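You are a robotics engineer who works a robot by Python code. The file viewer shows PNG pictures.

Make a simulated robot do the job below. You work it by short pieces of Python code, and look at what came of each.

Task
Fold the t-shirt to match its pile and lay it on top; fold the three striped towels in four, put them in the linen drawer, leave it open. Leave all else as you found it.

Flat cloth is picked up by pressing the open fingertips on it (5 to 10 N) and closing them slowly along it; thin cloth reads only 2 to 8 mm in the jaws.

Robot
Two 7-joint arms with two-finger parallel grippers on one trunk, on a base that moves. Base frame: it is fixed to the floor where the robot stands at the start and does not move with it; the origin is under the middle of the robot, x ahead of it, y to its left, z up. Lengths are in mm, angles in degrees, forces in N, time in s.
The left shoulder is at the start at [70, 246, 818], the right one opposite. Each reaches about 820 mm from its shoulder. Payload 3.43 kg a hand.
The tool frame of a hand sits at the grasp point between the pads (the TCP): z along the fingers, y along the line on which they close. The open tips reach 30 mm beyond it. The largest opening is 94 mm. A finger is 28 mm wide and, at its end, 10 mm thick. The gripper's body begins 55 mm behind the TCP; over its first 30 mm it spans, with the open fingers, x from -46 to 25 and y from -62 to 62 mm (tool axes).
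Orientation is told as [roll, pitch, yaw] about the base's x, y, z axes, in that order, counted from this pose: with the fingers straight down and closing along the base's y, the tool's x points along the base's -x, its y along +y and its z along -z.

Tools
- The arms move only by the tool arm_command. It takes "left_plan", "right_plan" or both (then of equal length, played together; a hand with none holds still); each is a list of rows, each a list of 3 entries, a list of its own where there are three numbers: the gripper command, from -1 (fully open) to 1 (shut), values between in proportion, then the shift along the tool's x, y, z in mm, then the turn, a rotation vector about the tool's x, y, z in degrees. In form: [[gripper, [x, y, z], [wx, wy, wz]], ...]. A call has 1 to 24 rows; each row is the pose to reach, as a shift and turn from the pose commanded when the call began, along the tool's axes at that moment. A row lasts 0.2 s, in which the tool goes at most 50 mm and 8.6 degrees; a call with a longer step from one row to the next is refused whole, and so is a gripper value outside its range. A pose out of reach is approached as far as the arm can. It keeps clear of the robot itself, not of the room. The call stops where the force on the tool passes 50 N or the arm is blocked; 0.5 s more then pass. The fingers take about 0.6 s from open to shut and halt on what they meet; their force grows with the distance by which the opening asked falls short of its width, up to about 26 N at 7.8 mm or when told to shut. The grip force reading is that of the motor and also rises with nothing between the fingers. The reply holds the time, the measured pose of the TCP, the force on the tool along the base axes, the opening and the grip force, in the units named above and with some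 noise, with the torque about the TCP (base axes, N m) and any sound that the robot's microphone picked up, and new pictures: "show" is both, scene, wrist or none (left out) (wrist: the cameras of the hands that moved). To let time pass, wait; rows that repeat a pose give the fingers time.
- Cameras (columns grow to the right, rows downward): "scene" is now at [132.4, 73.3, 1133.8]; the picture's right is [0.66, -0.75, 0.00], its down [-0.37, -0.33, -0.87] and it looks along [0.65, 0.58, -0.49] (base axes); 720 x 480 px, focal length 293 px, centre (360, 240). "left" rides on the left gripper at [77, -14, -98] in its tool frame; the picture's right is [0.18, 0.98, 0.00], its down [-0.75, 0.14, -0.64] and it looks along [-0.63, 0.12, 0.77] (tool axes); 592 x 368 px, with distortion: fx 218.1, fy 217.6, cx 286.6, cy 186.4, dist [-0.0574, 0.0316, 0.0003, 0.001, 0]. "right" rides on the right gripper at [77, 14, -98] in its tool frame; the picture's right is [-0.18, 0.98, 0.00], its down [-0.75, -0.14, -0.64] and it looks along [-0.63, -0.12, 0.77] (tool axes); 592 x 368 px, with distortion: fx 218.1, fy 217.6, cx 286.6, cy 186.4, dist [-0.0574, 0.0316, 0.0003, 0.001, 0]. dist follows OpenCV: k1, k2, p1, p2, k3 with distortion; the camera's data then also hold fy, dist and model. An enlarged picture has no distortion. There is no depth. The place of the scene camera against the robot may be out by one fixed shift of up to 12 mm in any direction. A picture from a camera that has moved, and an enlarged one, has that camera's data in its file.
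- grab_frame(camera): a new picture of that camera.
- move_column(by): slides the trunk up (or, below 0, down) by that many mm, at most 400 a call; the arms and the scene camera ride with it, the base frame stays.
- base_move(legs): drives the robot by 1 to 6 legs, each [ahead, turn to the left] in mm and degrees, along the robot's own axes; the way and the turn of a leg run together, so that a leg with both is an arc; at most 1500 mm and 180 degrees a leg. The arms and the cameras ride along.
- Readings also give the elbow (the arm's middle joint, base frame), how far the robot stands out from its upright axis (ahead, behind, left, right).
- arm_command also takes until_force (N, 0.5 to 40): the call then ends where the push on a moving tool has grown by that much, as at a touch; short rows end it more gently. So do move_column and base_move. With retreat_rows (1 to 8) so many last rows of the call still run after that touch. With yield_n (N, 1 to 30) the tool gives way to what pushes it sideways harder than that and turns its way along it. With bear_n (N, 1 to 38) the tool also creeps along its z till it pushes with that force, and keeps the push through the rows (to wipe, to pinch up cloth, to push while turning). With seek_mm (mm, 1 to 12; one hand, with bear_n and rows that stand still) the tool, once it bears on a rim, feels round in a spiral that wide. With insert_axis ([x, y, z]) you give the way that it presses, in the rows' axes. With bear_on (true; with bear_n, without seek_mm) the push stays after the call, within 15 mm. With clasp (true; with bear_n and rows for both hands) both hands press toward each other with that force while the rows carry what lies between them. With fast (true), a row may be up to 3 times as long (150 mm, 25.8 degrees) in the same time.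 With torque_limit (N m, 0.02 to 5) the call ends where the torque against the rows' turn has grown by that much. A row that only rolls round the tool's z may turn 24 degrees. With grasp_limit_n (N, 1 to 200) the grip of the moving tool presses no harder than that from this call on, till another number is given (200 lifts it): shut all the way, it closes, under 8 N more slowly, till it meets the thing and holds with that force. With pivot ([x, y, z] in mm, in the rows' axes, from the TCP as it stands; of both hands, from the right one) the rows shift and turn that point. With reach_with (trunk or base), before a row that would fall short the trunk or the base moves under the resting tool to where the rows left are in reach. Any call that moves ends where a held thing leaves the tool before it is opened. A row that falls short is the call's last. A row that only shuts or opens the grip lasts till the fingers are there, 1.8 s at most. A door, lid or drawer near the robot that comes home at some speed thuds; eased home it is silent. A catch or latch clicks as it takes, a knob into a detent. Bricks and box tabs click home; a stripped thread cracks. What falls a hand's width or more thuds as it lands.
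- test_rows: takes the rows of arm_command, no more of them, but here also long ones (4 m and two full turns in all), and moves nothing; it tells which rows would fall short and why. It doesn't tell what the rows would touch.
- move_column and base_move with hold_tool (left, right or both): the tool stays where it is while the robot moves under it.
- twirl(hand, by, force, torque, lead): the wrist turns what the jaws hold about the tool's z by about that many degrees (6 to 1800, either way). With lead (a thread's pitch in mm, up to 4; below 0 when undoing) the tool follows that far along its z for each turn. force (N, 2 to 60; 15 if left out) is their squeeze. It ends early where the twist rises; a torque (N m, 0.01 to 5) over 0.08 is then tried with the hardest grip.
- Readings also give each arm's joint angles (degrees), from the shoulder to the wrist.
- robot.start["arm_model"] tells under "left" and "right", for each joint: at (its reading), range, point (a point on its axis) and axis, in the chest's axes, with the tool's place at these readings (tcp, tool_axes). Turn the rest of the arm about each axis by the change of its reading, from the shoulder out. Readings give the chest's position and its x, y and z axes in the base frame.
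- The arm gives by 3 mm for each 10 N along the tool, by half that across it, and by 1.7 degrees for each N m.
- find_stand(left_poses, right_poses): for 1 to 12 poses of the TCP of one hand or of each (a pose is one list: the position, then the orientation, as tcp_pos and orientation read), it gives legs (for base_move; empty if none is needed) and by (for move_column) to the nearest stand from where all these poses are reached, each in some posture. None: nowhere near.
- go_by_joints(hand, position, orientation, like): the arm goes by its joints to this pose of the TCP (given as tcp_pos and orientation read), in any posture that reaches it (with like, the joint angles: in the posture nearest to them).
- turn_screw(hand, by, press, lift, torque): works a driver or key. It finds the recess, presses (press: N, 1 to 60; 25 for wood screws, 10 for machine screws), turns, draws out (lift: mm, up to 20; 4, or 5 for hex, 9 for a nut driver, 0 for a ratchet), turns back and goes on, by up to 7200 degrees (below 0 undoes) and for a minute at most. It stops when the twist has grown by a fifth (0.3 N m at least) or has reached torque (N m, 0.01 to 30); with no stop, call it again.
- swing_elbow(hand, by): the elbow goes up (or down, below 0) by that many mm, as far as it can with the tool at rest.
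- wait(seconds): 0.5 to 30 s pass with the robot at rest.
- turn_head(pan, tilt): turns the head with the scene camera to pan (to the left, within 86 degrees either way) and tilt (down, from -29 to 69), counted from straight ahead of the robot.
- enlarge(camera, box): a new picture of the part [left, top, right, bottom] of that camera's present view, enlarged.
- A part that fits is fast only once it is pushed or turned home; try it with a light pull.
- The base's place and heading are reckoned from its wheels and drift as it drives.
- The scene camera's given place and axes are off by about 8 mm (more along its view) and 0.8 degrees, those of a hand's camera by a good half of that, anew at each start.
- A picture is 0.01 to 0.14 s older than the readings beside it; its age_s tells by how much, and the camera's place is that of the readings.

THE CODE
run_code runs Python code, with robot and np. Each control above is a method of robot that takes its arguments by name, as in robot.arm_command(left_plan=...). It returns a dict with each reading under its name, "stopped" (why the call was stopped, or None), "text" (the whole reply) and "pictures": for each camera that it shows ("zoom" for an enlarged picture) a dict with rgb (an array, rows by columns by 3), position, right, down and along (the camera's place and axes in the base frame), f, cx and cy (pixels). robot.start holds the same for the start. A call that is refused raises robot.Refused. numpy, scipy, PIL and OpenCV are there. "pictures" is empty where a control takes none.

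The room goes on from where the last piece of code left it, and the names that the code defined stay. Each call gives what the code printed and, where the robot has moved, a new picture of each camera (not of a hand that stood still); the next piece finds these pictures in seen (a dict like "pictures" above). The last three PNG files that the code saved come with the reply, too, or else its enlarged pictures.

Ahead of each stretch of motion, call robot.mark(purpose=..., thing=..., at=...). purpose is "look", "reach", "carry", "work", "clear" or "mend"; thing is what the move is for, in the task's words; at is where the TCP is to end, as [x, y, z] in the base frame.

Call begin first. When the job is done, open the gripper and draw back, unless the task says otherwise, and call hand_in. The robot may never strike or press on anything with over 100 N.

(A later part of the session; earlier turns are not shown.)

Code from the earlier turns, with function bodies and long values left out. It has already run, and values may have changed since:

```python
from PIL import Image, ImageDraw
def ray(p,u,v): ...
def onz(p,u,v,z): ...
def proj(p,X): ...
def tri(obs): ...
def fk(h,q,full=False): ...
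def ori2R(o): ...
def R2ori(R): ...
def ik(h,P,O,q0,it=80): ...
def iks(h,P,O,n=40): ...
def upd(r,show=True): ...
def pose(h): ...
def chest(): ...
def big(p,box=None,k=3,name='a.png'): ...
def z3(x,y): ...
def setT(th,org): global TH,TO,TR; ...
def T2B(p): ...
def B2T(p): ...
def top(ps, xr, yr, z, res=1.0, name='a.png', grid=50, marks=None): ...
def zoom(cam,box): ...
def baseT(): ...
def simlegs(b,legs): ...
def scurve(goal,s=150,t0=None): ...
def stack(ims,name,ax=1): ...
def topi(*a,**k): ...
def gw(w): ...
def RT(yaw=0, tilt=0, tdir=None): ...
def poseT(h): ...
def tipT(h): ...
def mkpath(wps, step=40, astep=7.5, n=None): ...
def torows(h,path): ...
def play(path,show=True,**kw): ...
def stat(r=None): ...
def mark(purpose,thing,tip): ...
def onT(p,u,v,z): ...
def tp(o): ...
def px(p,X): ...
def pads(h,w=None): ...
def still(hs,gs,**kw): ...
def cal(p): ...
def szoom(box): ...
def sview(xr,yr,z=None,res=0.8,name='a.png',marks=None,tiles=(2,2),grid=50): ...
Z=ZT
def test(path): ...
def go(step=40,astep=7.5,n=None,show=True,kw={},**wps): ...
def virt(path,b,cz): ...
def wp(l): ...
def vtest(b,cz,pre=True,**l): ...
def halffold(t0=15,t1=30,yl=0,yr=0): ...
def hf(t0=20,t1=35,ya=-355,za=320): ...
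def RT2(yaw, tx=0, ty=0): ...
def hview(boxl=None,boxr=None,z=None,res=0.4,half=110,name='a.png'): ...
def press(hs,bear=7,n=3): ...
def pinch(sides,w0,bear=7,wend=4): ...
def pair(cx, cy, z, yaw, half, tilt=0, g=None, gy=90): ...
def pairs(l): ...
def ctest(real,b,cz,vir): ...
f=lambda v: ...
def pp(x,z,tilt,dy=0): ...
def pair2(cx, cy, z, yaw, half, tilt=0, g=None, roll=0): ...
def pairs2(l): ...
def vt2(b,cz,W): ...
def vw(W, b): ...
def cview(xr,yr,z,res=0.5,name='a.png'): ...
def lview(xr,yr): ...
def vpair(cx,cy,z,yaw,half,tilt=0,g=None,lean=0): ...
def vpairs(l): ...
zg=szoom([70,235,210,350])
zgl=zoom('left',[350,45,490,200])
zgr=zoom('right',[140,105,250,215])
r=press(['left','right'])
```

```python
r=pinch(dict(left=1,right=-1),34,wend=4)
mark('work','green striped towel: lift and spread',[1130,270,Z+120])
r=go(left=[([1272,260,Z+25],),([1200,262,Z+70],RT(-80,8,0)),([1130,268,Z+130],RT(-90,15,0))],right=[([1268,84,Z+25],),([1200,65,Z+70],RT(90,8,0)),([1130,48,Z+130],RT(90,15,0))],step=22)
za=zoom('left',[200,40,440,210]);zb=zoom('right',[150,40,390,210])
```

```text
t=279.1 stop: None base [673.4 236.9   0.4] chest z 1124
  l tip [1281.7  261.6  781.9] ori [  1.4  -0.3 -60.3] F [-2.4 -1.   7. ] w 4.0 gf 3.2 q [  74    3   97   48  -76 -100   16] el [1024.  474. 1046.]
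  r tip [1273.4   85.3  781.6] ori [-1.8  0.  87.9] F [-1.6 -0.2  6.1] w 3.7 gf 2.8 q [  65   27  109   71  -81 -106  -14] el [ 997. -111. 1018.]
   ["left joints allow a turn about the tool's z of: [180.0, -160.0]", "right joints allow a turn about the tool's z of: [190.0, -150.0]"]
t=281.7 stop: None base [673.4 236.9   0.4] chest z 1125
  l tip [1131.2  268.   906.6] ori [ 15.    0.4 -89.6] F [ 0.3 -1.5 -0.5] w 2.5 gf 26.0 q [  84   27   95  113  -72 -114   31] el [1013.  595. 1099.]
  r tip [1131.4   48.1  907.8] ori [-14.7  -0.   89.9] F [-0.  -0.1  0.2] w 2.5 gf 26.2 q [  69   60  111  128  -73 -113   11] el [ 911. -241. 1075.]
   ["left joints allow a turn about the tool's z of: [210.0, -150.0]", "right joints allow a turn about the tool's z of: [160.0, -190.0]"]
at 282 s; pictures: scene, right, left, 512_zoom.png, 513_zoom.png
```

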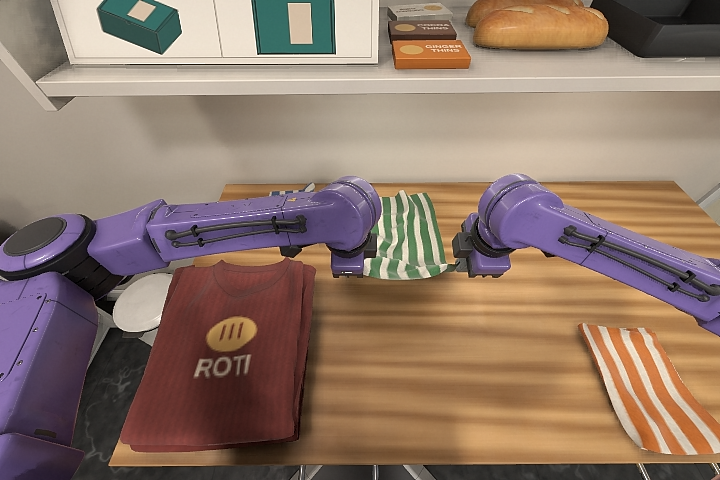

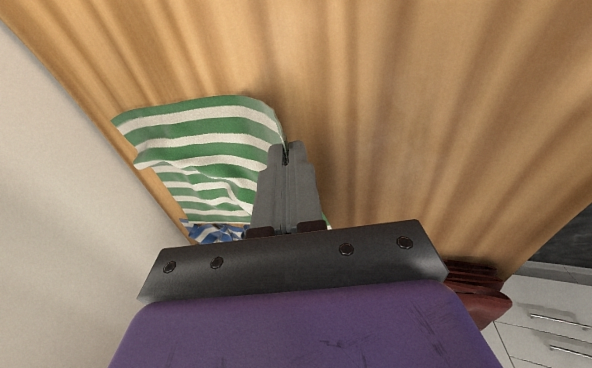

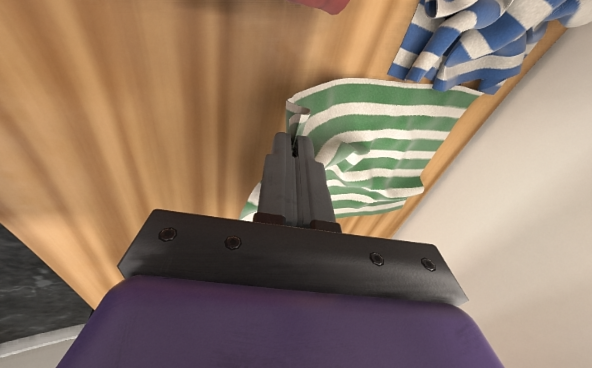

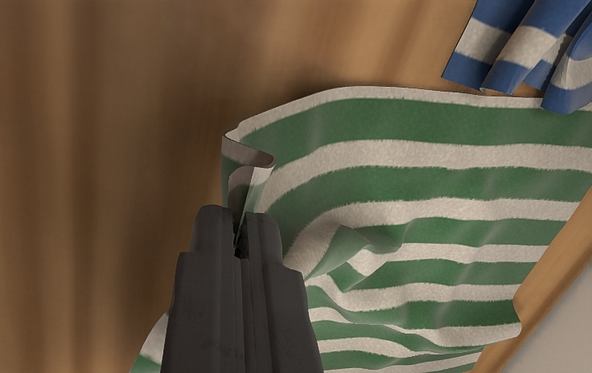

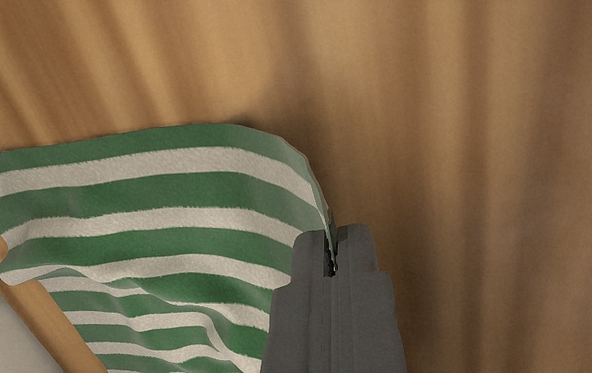

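```python
r=upd(robot.base_move(legs=[[-64,0]]),False);stat(r)
r=go(**pairs2([(1070,155,Z+260,0,110,28),(1100,152,Z+410,0,110,50),(1130,150,Z+455,0,110,58)]),step=30)
zs=szoom([280,30,580,290]);za=zoom('left',[200,40,440,210])
```

```text
t=283.8 stop: None base [612.8 237.7   0.9] chest z 1125
  l tip [1066.7  267.6  906.2] ori [ 14.9   0.4 -89.5] F [-0.1 -1.1 -0.6] w 2.5 gf 26.4 q [  84   27   95  113  -72 -113   31] el [ 947.  596. 1099.]
  r tip [1067.5   47.7  907.1] ori [-14.6   0.   90. ] F [-0.5 -0.1  0.8] w 2.5 gf 25.5 q [  69   60  111  127  -73 -113   11] el [ 846. -241. 1075.]
t=286.8 stop: None base [612.8 237.7   0.9] chest z 1125
  l tip [1128.1  259.9 1236.9] ori [ 57.9   0.2 -90. ] F [ 1.2 -3.2 -1.7] w 2.5 gf 25.4 q [ 112   23  108  108  -75 -127   31] el [ 931.  575. 1239.]
  r tip [1128.3   39.8 1236.8] ori [-58.    0.   90.1] F [-0.3 -1.3  1.3] w 2.5 gf 26.1 q [ 100   56  124  124  -75 -119    9] el [ 860. -232. 1173.]
   ["left joints allow a turn about the tool's z of: [210.0, -150.0]", "right joints allow a turn about the tool's z of: [160.0, -190.0]"]
at 287 s; pictures: scene, right, left, 518_zoom.png, 519_zoom.png
```

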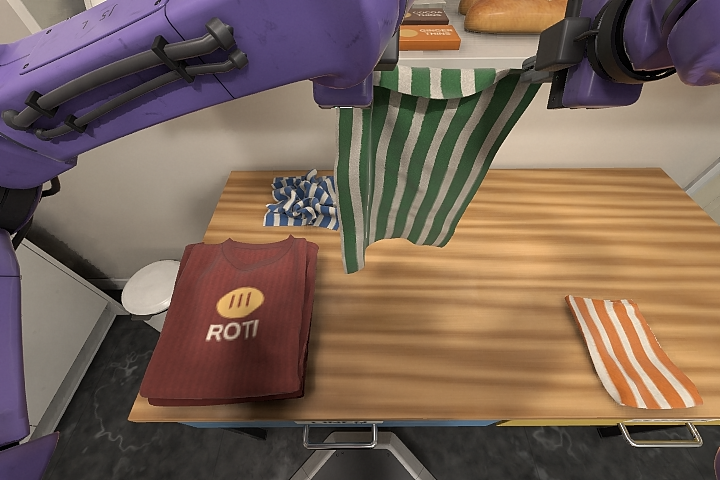

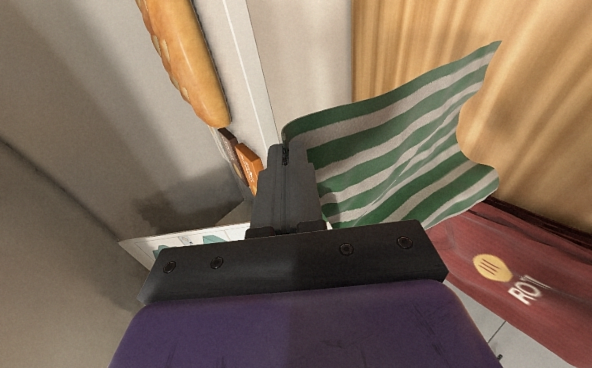

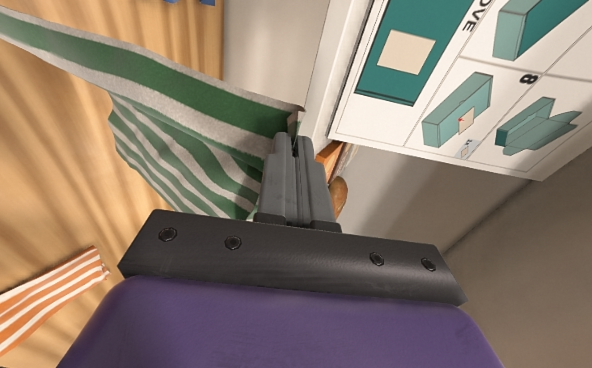

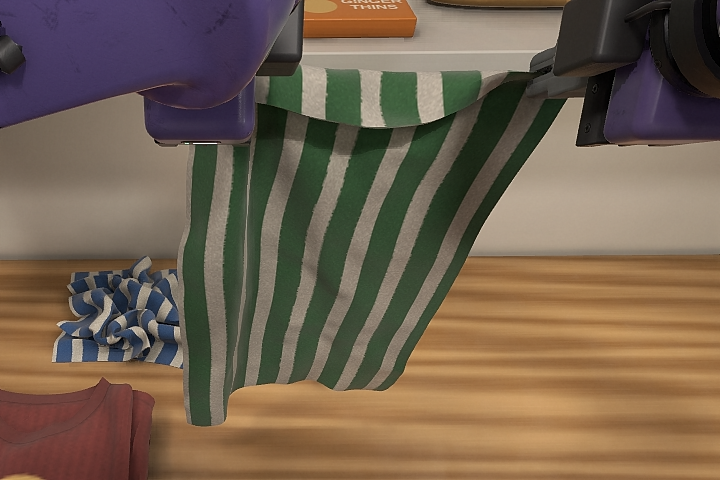

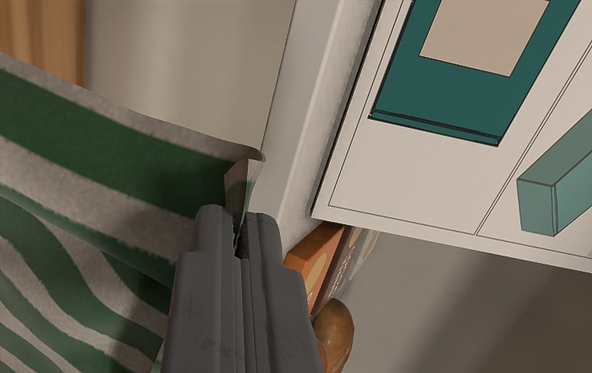

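```python
r=go(**pairs2([(1130,150,Z+455,0,127,58)]),step=6,kw=dict(until_force=3))
zs=szoom([280,30,580,290])
```

```text
t=292.3 stop: stopped in row 3 (right hand): the force on the tool changed by as much as was asked; the commanded pose now lies on the row's line, as far along as the tool got base [612.8 237.7   0.9] chest z 1125
  l tip [1130.4  273.8 1235.4] ori [ 58.3  -0.4 -90. ] F [ 1.7 -4.6 -0.7] w 2.5 gf 25.9 q [ 112   26  109  110  -76 -126   30] el [ 928.  589. 1235.]
  r tip [1130.1   26.9 1235.9] ori [-58.    0.   90.2] F [0.2 0.1 1.8] w 2.5 gf 26.3 q [  99   59  124  124  -75 -117    6] el [ 851. -239. 1170.]
   ["left joints allow a turn about the tool's z of: [210.0, -150.0]", "right joints allow a turn about the tool's z of: [170.0, -180.0]", "stopped in row 3 (right hand): the force on the tool changed by as much as was asked; the commanded pose now lies on the row's line, as far along as the tool got"]
at 292 s; pictures: scene, right, left, 523_zoom.png
```

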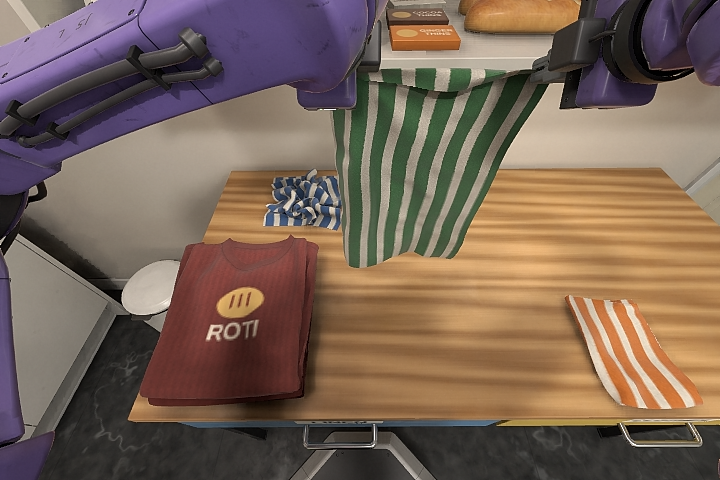

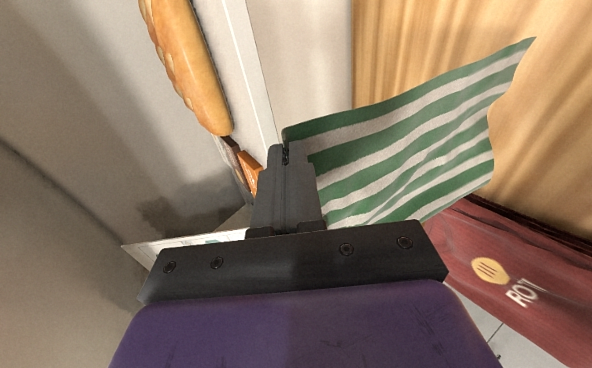

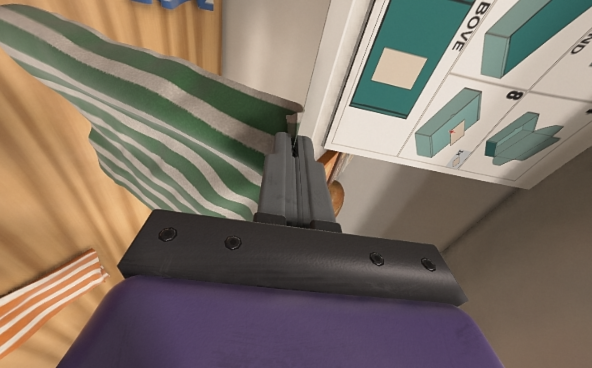

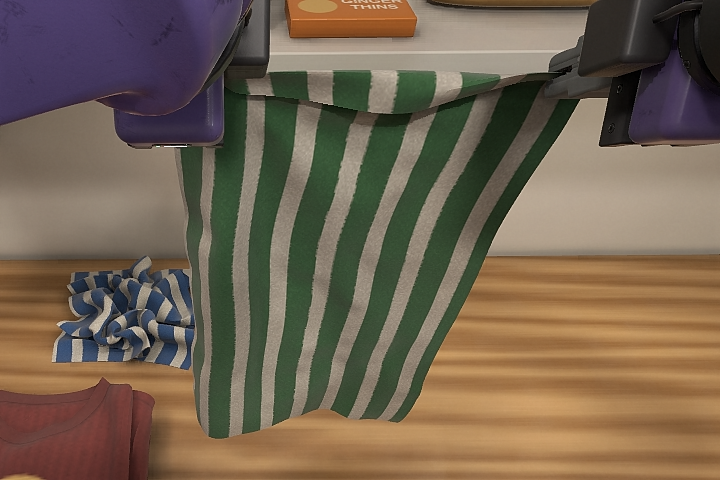

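```python
Sa={c:robot.grab_frame(camera=c)['pictures'][c] for c in('scene','left','right')}
s=cal(Sa['scene'])
stack([Sa['left']['rgb'],Sa['right']['rgb']],'a.png');Image.fromarray(s['rgb'][30:300,280:580]).resize((900,810),Image.LANCZOS).save('b.png')
```

```text
at 295 s; pictures: a.png, b.png
```

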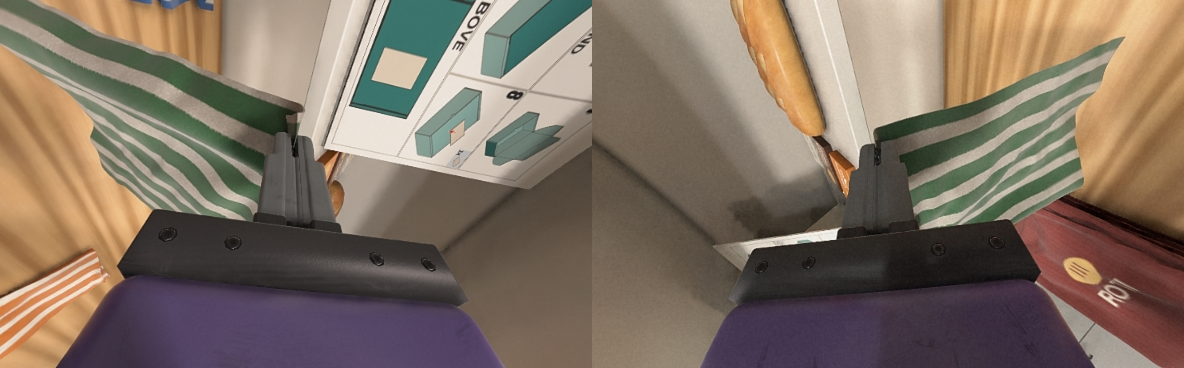

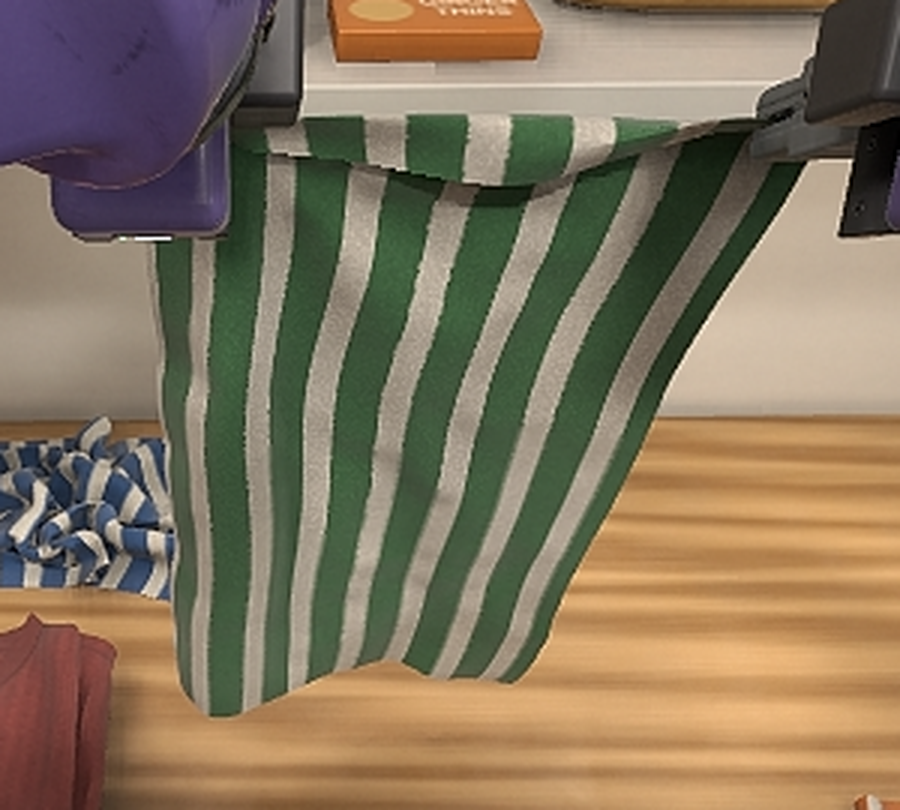

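```python
mark('work','green striped towel: lay it out flat',[895,278,Z+196])
W=pairs2([(1160,153,Z+420,0,123,62),(1115,155,Z+394,0,123,54),(1050,155,Z+348,0,123,38),(970,155,Z+270,0,123,12),(895,155,Z+196,0,123,-14)])
r=go(**W,step=24,astep=6.5)
lview((860,1220),(-50,370))
```

```text
t=299.1 stop: None base [612.8 237.7   0.9] chest z 1125
  l tip [893.6 279.2 978.5] ori [-14.1   0.3 -90.1] F [-0.3 -0.5  0.5] w 2.5 gf 26.3 q [  98   31   95  124  -28 -114   42] el [ 938.  612. 1164.]
  r tip [894.3  33.  977. ] ori [13.7  0.  89.8] F [ 0.3  1.7 -0.3] w 2.5 gf 26.3 q [  95   71   99  140  -20 -128   28] el [ 807. -268. 1140.]
   ["left joints allow a turn about the tool's z of: [250.0, -200.0]", "right joints allow a turn about the tool's z of: [190.0, -230.0]"]
at 299 s; pictures: scene, right, left, a.png
```

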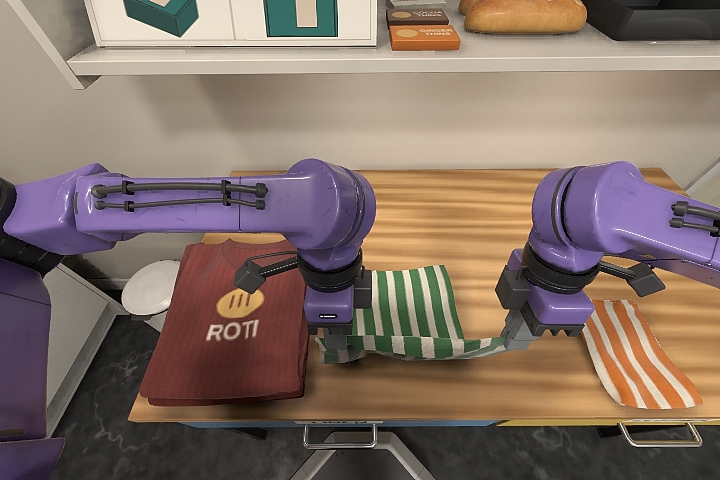

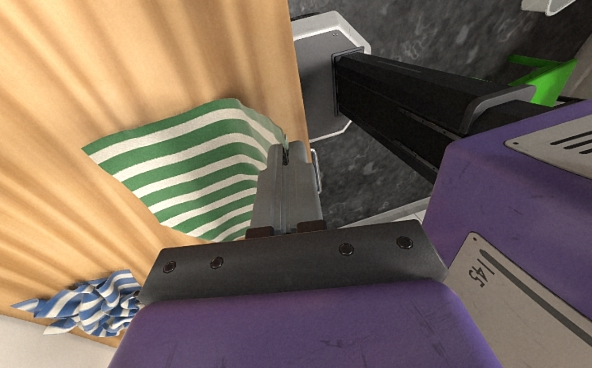

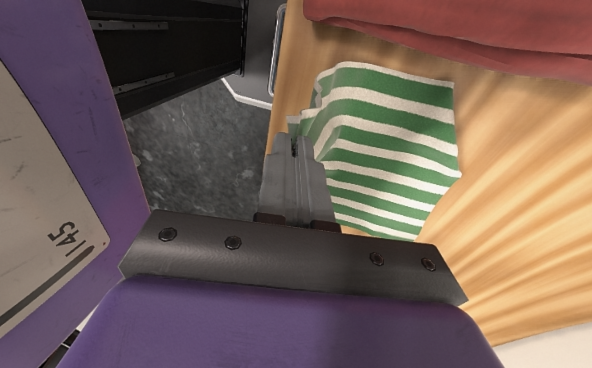

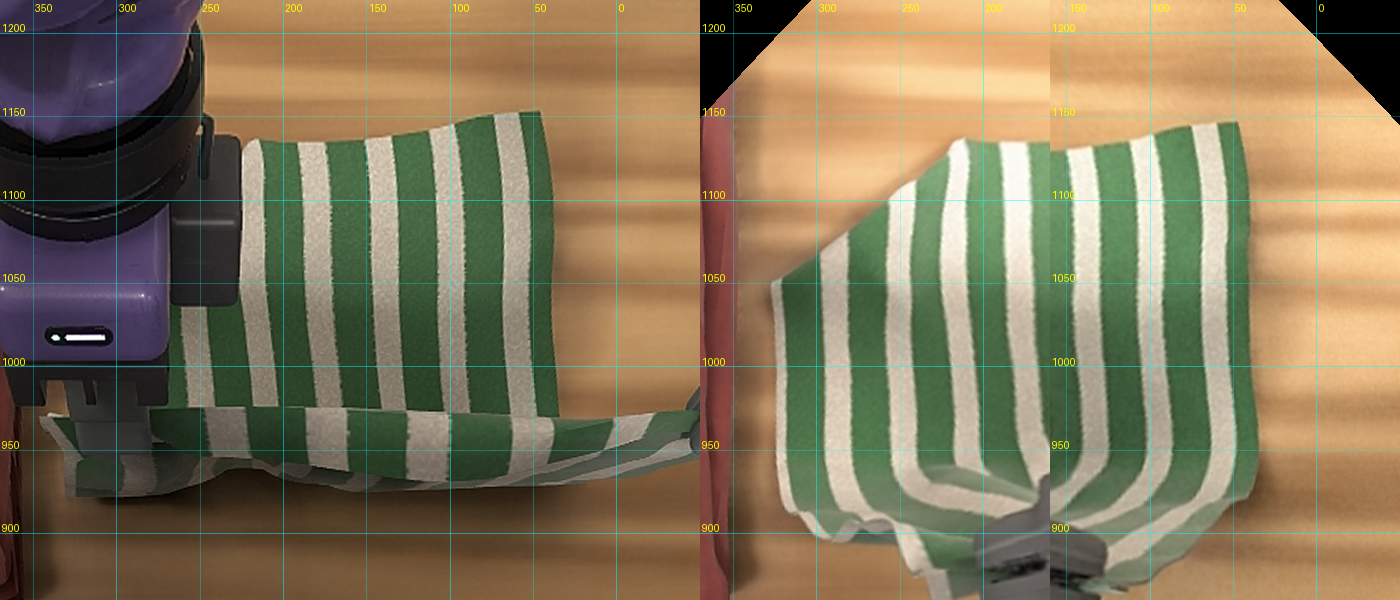

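```python
b=baseT()
W0=pairs2([(940,157,Z+320,0,123,0),(945,160,Z+440,0,123,15)])
W1=pairs2([(795,160,Z+410,0,123,5),(795,160,Z+345,0,123,5),(900,160,Z+325,0,123,10),(1000,160,Z+270,0,123,18),(1085,160,Z+196,0,123,24),(980,160,Z+105,0,123,35),(895,160,Z+22,0,123,45)])
for x in(470,440): print(x,ctest(W0,(x,b[1],0),1125,W1)[:300])
```

```text
470 every row is in reach
440 every row is in reach
at 300 s; pictures: scene
```

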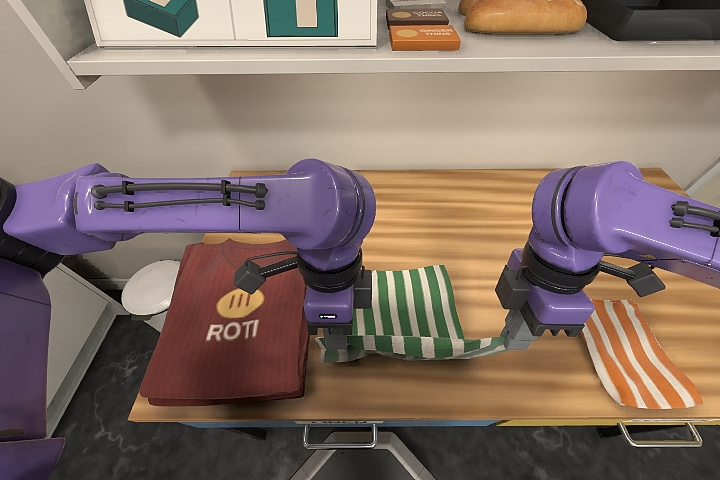

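```python
mark('mend','green striped towel: hang it before the table edge',[785,268,Z+345])
r=go(**pairs2([(935,152,Z+320,0,123,0),(930,145,Z+440,0,123,12)]),step=34,show=False)
r=upd(robot.base_move(legs=[[-143,0]]),False);stat(r)
r=go(**pairs2([(778,145,Z+405,0,123,5),(778,145,Z+345,0,123,5)]),step=24)
```

```text
t=303.8 stop: None base [468.3 237.2   0.6] chest z 1125
  l tip [ 787.7  266.6 1221.2] ori [ 12.    0.1 -89.9] F [ 0.7 -2.1 -1.4] w 2.5 gf 26.0 q [ 134   25  103  104   -4 -135   48] el [ 730.  581. 1321.]
  r tip [ 788.6   20.8 1220.9] ori [-11.9   0.1  90. ] F [0.1 0.7 0.6] w 2.5 gf 26.0 q [ 144   61   93  118   11 -150   38] el [ 640. -245. 1261.]
t=305.5 stop: None base [468.3 237.2   0.6] chest z 1124
  l tip [ 779.1  267.6 1125.2] ori [  5.    0.  -89.9] F [ 0.1 -1.  -0.6] w 2.5 gf 25.1 q [ 121   27  103  116  -14 -125   48] el [ 765.  595. 1268.]
  r tip [ 779.6   22.  1125.8] ori [-5.1  0.  90. ] F [-0.6  0.6  0.5] w 2.5 gf 26.1 q [ 133   68   92  132   -1 -137   32] el [ 641. -265. 1217.]
   ["left joints allow a turn about the tool's z of: [260.0, -170.0]", "right joints allow a turn about the tool's z of: [160.0, -230.0]"]
at 306 s; pictures: scene, right, left
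```

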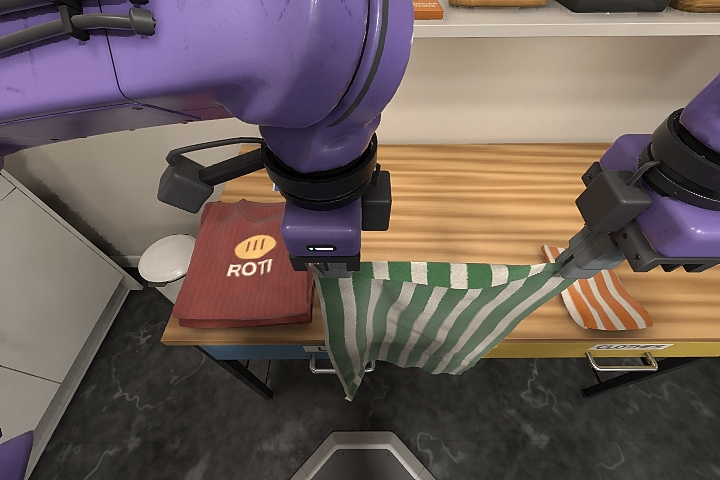

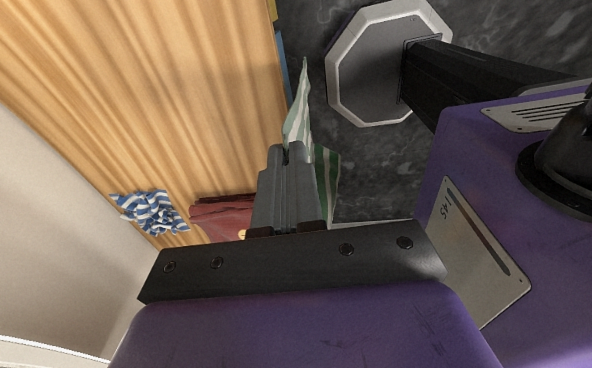

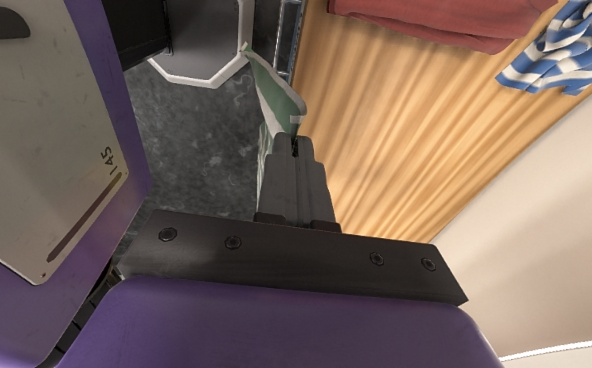

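```python
mark('work','green striped towel: draw it flat over the table edge',[1110,268,Z+196])
r=go(**pairs2([(785,145,Z+200,0,123,5),(825,145,Z+115,0,123,8),(900,145,Z+95,0,123,14),(1010,145,Z+125,0,123,20),(1110,145,Z+196,0,123,26)]),step=26)
lview((790,1150),(-50,370))
```

```text
22 rows: right hand would fall short: row 5, 6, 7, 8, 9, 10 (row 5: joint 4 at its end (1 is at the shoulder); short by 24.0 mm and 0.0 degrees; another posture of the arm reaches the last pose; with reach_with the robot looks for a place from which the rows are in reach)
Traceback (most recent call last):
  File "code108", line 2, in <module>
    r=go(**pairs2([(785,145,Z+200,0,123,5),(825,145,Z+115,0,123,8),(900,145,Z+95,0,123,14),(1010,145,Z+125,0,123,20),(1110,145,Z+196,0,123,26)]),step=26)
  File "code30", line 8, in go
    assert test(pa),'not in reach'
           ~~~~^^^^
AssertionError: not in reach
at 306 s; pictures: scene
```

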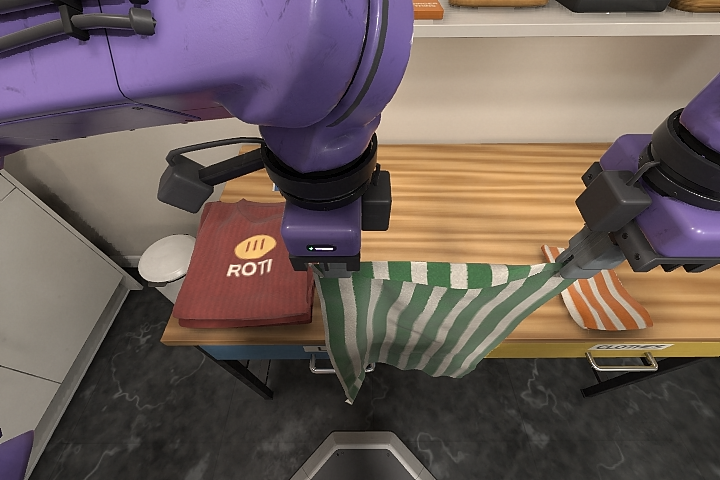

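```python
r=go(**pairs2([(785,145,Z+270,0,123,-5),(795,145,Z+190,0,123,-8),(830,145,Z+115,0,123,-2),(900,145,Z+95,0,123,10),(1010,145,Z+125,0,123,20),(1110,145,Z+196,0,123,26)]),step=26)
lview((790,1150),(-50,370))
```

```text
t=314.4 stop: None base [468.3 237.2   0.6] chest z 1125
  l tip [1110.4  267.7  977. ] ori [ 25.7   0.1 -90.1] F [ 1.  -1.6 -0.9] w 2.5 gf 25.8 q [  87   16  102   77  -84 -106    2] el [ 823.  537. 1116.]
  r tip [1109.6   22.1  975.3] ori [-25.6  -0.1  90.1] F [-1.1 -0.3  0.7] w 2.5 gf 26.1 q [ 95  47  92  92 -78 -92 -15] el [ 762. -197. 1143.]
   ["left joints allow a turn about the tool's z of: [170.0, -170.0]", "right joints allow a turn about the tool's z of: [190.0, -150.0]"]
at 315 s; pictures: scene, right, left, a.png
```

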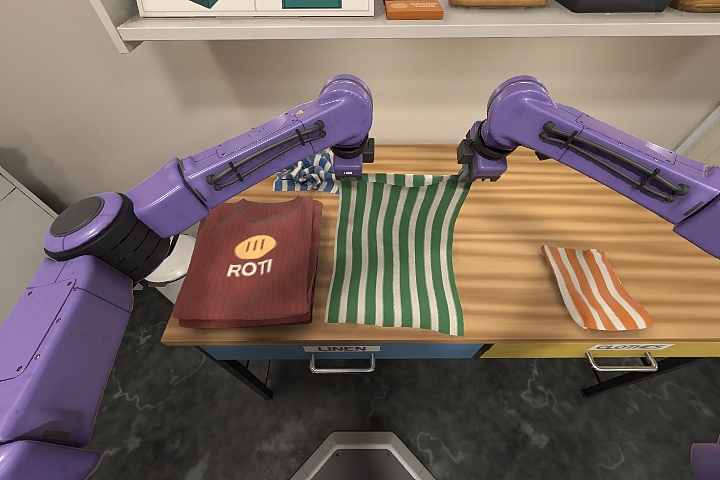

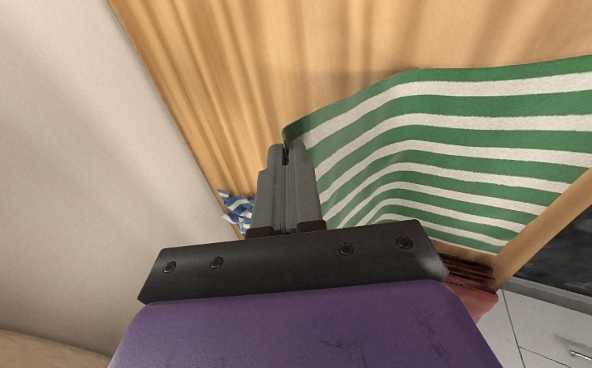

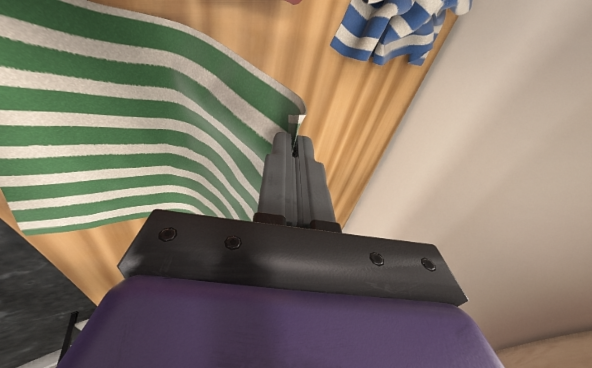

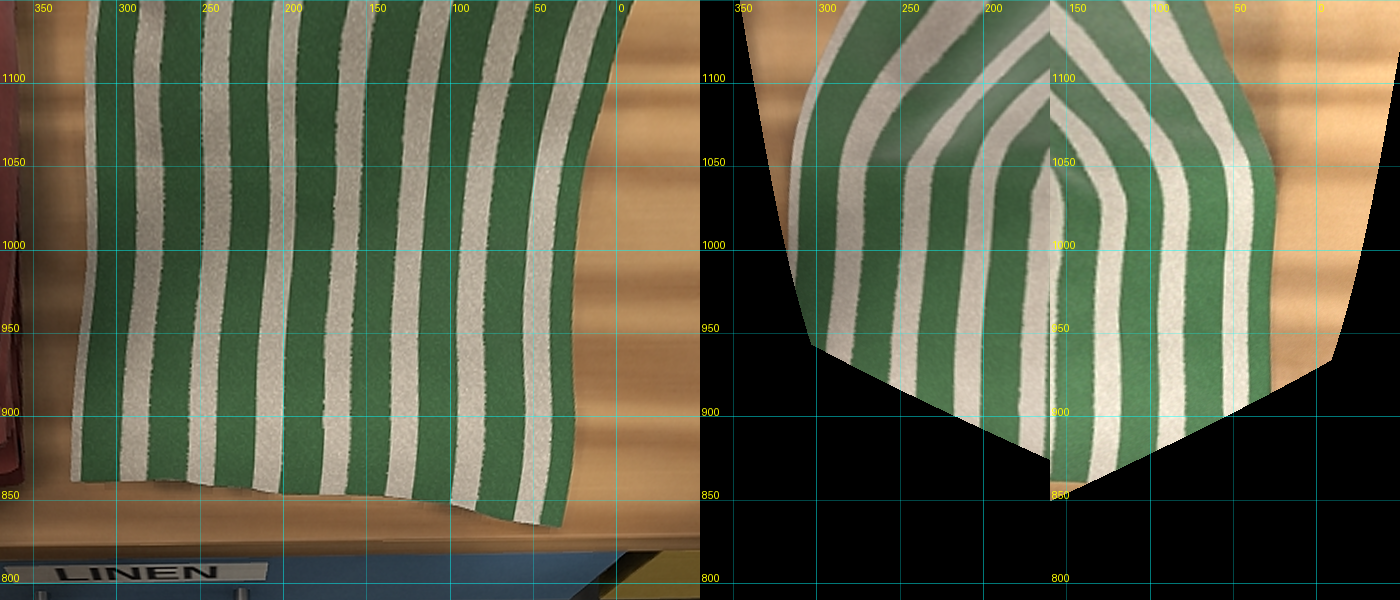

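```python
mark('work','green striped towel: fold in half',[893,288,Z+20])
r=go(**pairs2([(1065,156,Z+184,-2,123,28),(990,164,Z+118,-4,123,34),(920,166,Z+54,-5,123,41),(884,166,Z+21,-5,123,45)]),step=22)
cview((790,1130),(-50,370),Z+4,0.45,'b.png');hview(z=Z+3,half=90,res=0.33)
```

```text
t=318.4 stop: None base [468.3 237.2   0.6] chest z 1125
  l tip [895.4 288.4 800.8] ori [ 45.1  -0.2 -95.2] F [ 1.6 -2.7 -0.8] w 2.5 gf 26.4 q [  63   36   78  130 -136 -106   39] el [ 758.  635. 1007.]
  r tip [874.7  44.1 800.1] ori [-45.1   0.2  85.1] F [-0.3 -0.7  1.5] w 2.5 gf 25.9 q [  69   65   68  144 -146  -96   41] el [ 677. -257. 1063.]
   ["left joints allow a turn about the tool's z of: [260.0, -180.0]", "right joints allow a turn about the tool's z of: [140.0, -290.0]"]
at 318 s; pictures: scene, right, left, b.png, a.png
```

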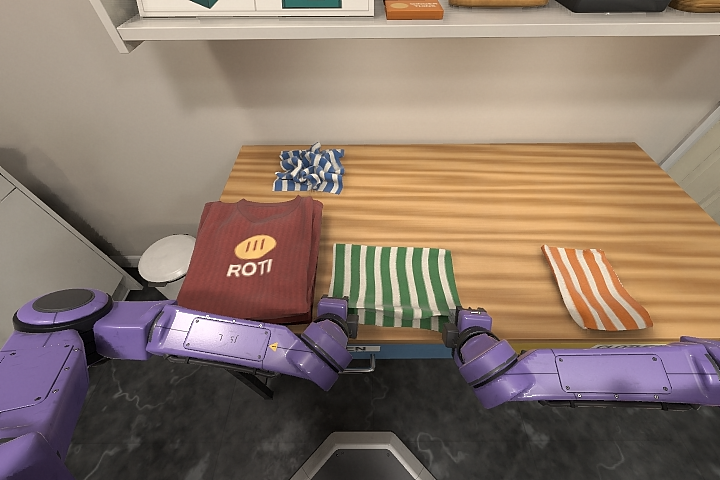

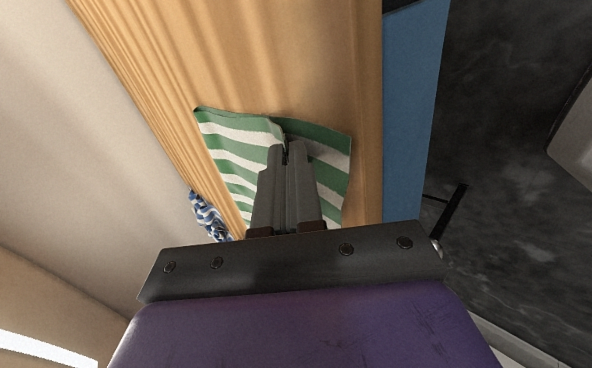

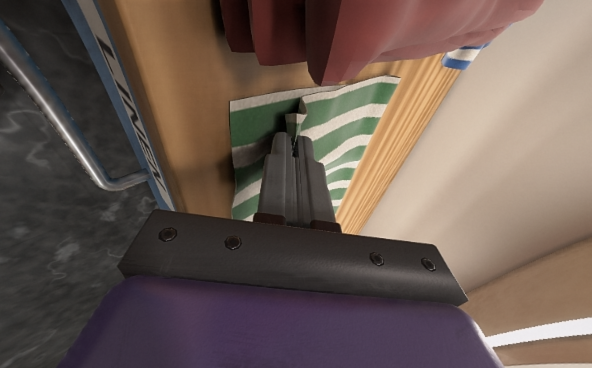

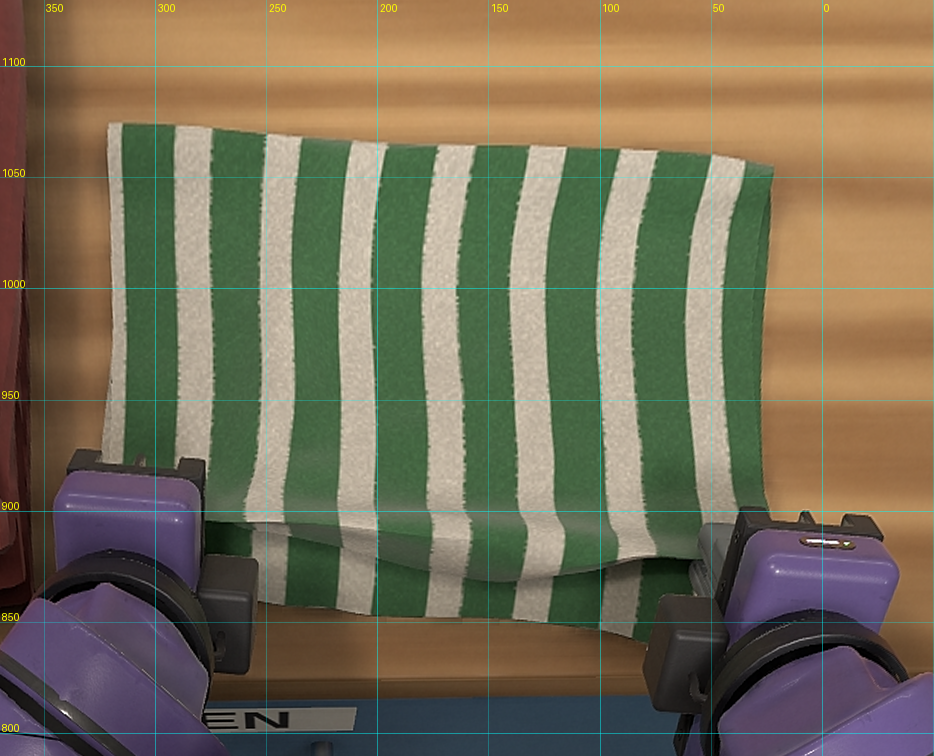

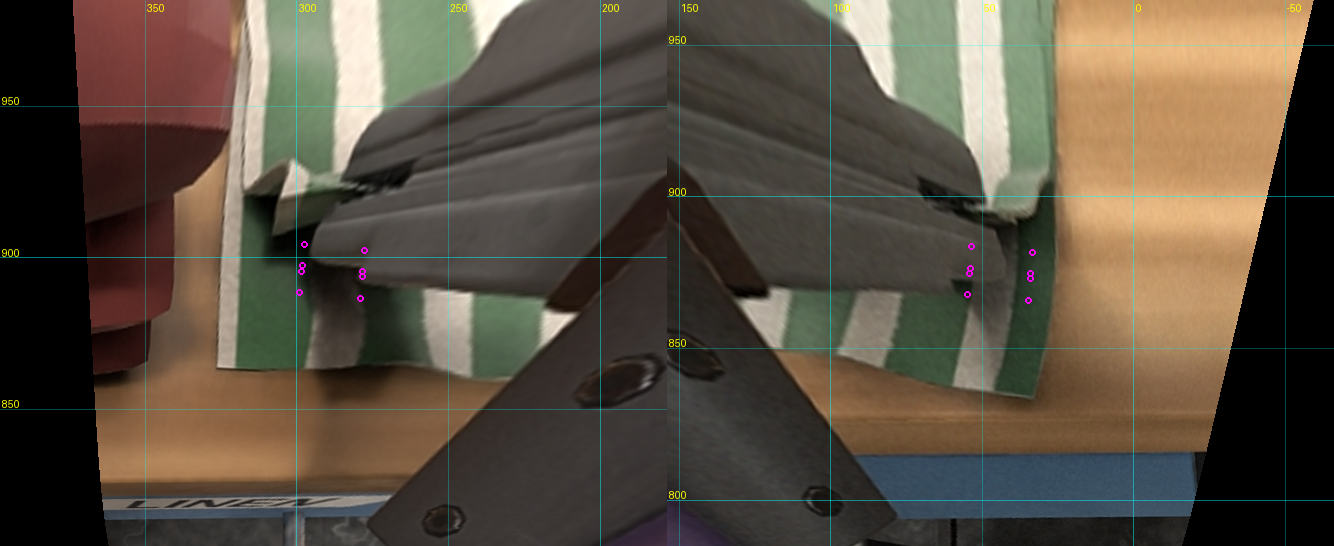

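```python
r=go(**pairs2([(878,167,Z+18,-5,123,35)]),show=False)
mark('clear','green striped towel',[850,280,Z+90])
r=still(['left','right'],[gw(22)])
r=go(**pairs2([(832,171,Z+17,-5,123,8),(850,160,Z+85,-10,123,0)]),step=18,astep=6)
cview((790,1130),(-50,370),Z+4,0.45,'b.png');za=zoom('left',[200,40,440,210]);zb=zoom('right',[150,40,390,210])
```

```text
9 rows: right hand would fall short: row 1, 2 (row 1: joint 4 at its end (1 is at the shoulder); short by 8.0 mm and 3.0 degrees; another posture of the arm reaches the last pose; with reach_with the robot looks for a place from which the rows are in reach)
Traceback (most recent call last):
  File "code111", line 4, in <module>
    r=go(**pairs2([(832,171,Z+17,-5,123,8),(850,160,Z+85,-10,123,0)]),step=18,astep=6)
  File "code30", line 8, in go
    assert test(pa),'not in reach'
           ~~~~^^^^
AssertionError: not in reach
at 320 s; pictures: scene, right, left
```

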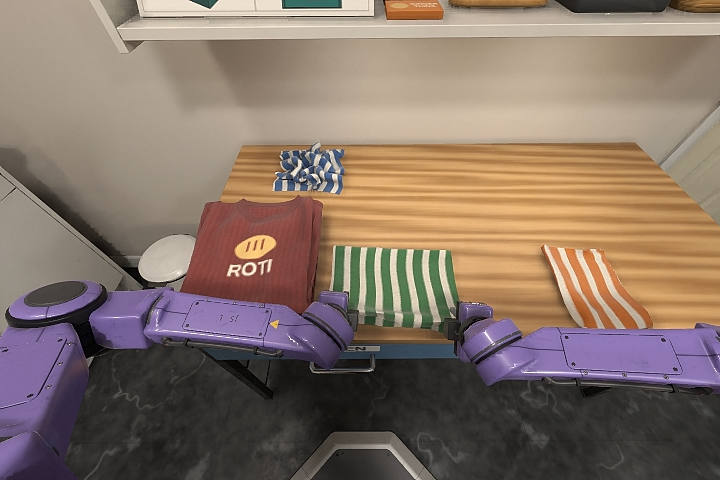

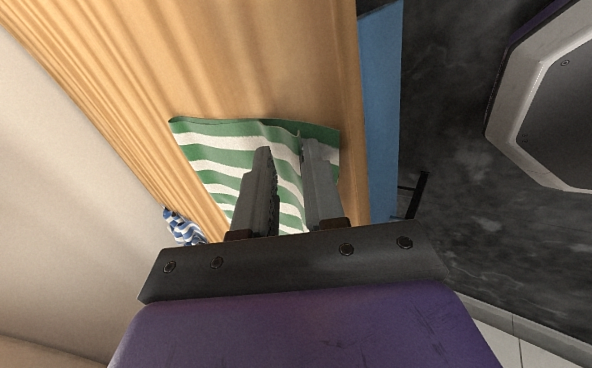

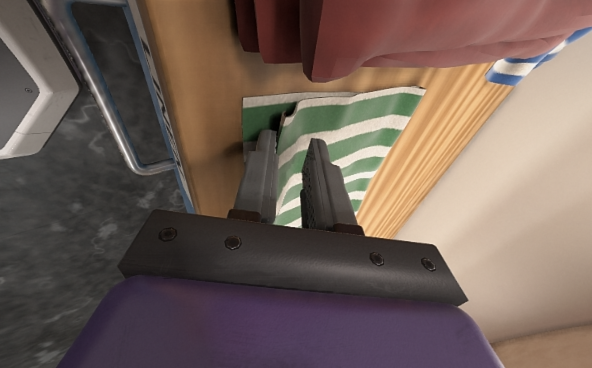

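```python
r=go(**pairs2([(872,167,Z+17,-5,123,24),(830,171,Z+16,-5,123,2),(850,160,Z+85,-10,123,0)]),step=18,astep=7)
cview((790,1130),(-50,370),Z+4,0.45,'b.png');za=zoom('left',[200,40,440,210]);zb=zoom('right',[150,40,390,210])
```

```text
t=322.4 stop: None base [468.3 237.2   0.6] chest z 1125
  l tip [871.5 281.1 866.2] ori [  -0.2    0.  -100.1] F [ 0.  -0.7  0.1] w 21.4 gf 0.0 q [  78   30   95  113  -62 -114   19] el [ 796.  608. 1074.]
  r tip [828.3  38.6 866.5] ori [-0.1  0.  80.1] F [-0.3  0.3  0.1] w 21.7 gf 0.2 q [  92   67   81  136  -64 -101   21] el [ 683. -262. 1124.]
   ["left joints allow a turn about the tool's z of: [210.0, -220.0]", "right joints allow a turn about the tool's z of: [150.0, -200.0]"]
at 322 s; pictures: scene, right, left, b.png
```

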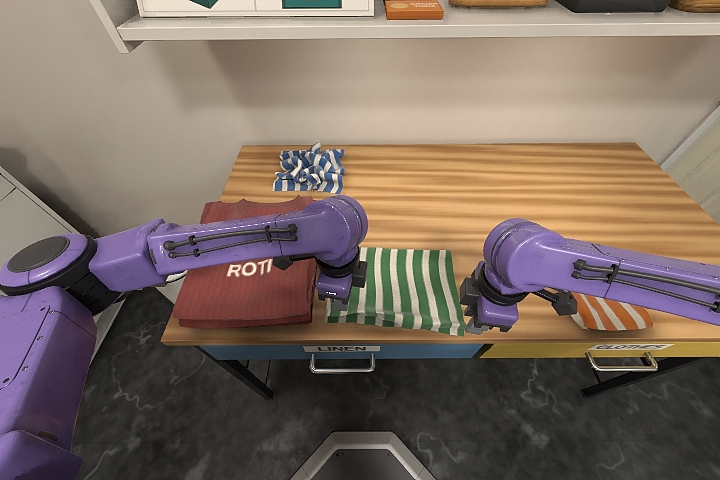

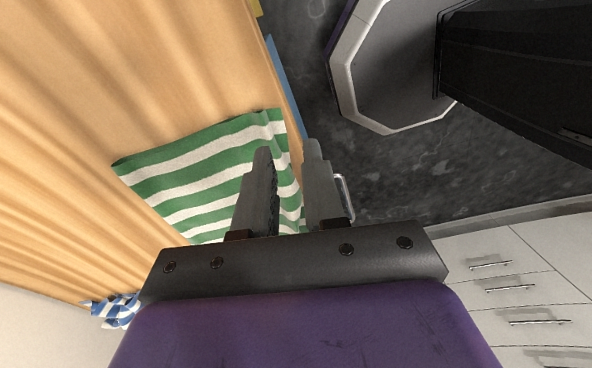

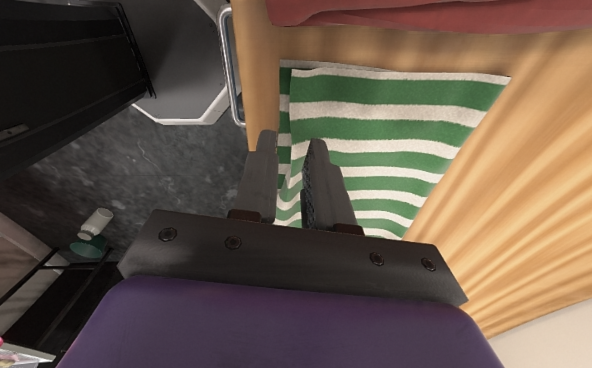

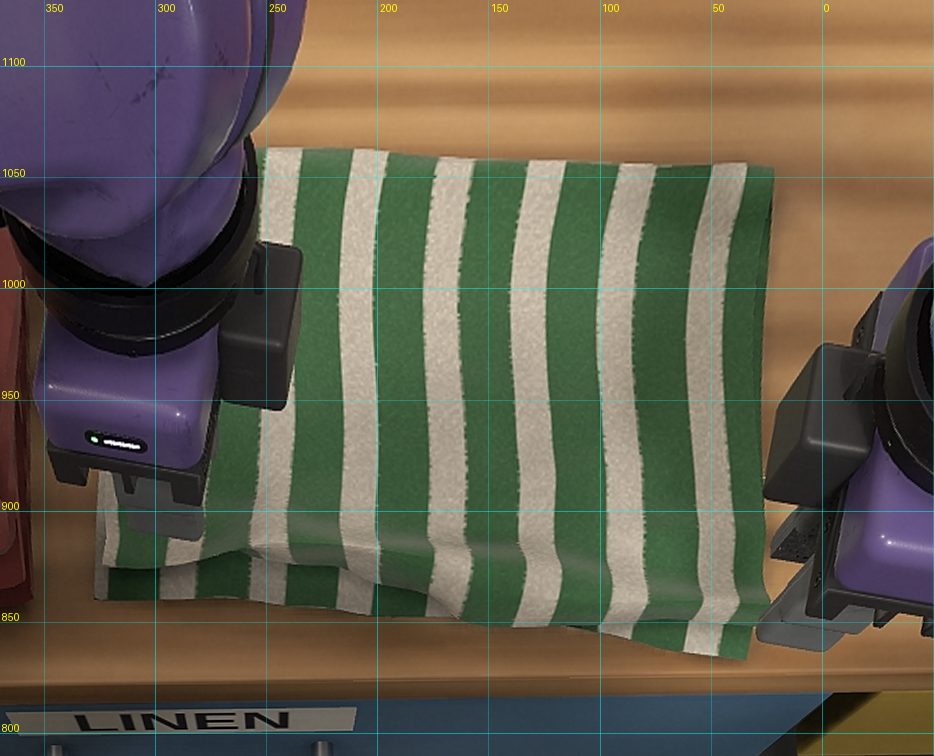

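```python
mark('reach','green striped towel: ends of its middle line',[1042,172,Z+30])
r=go(**vpairs([(925,168,Z+95,-50,105,0,gw(40)),(958,174,Z+65,-88,83,0,gw(50)),(962,175,Z+32,-92,80,0)]),step=30)
hview(z=Z+3,half=150,res=0.5)
```

```text
t=325.5 stop: None base [468.3 237.2   0.6] chest z 1126
  l tip [1042.3  172.3  813.3] ori [ -0.3   0.  178.2] F [-0.4 -0.5  0.2] w 49.6 gf 0.1 q [  72  -10  107   43  -81 -110  -96] el [ 807.  410. 1046.]
  r tip [881.7 178.4 812.8] ori [ 0.  -0.1 -1.9] F [-0.1 -0.3  0.5] w 49.6 gf 0.1 q [ 92  32  72 112 -69 -88 109] el [ 804. -134. 1127.]
   ["left joints allow a turn about the tool's z of: [70.0, -270.0]", "right joints allow a turn about the tool's z of: [120.0, -290.0]"]
at 326 s; pictures: scene, right, left, a.png
```

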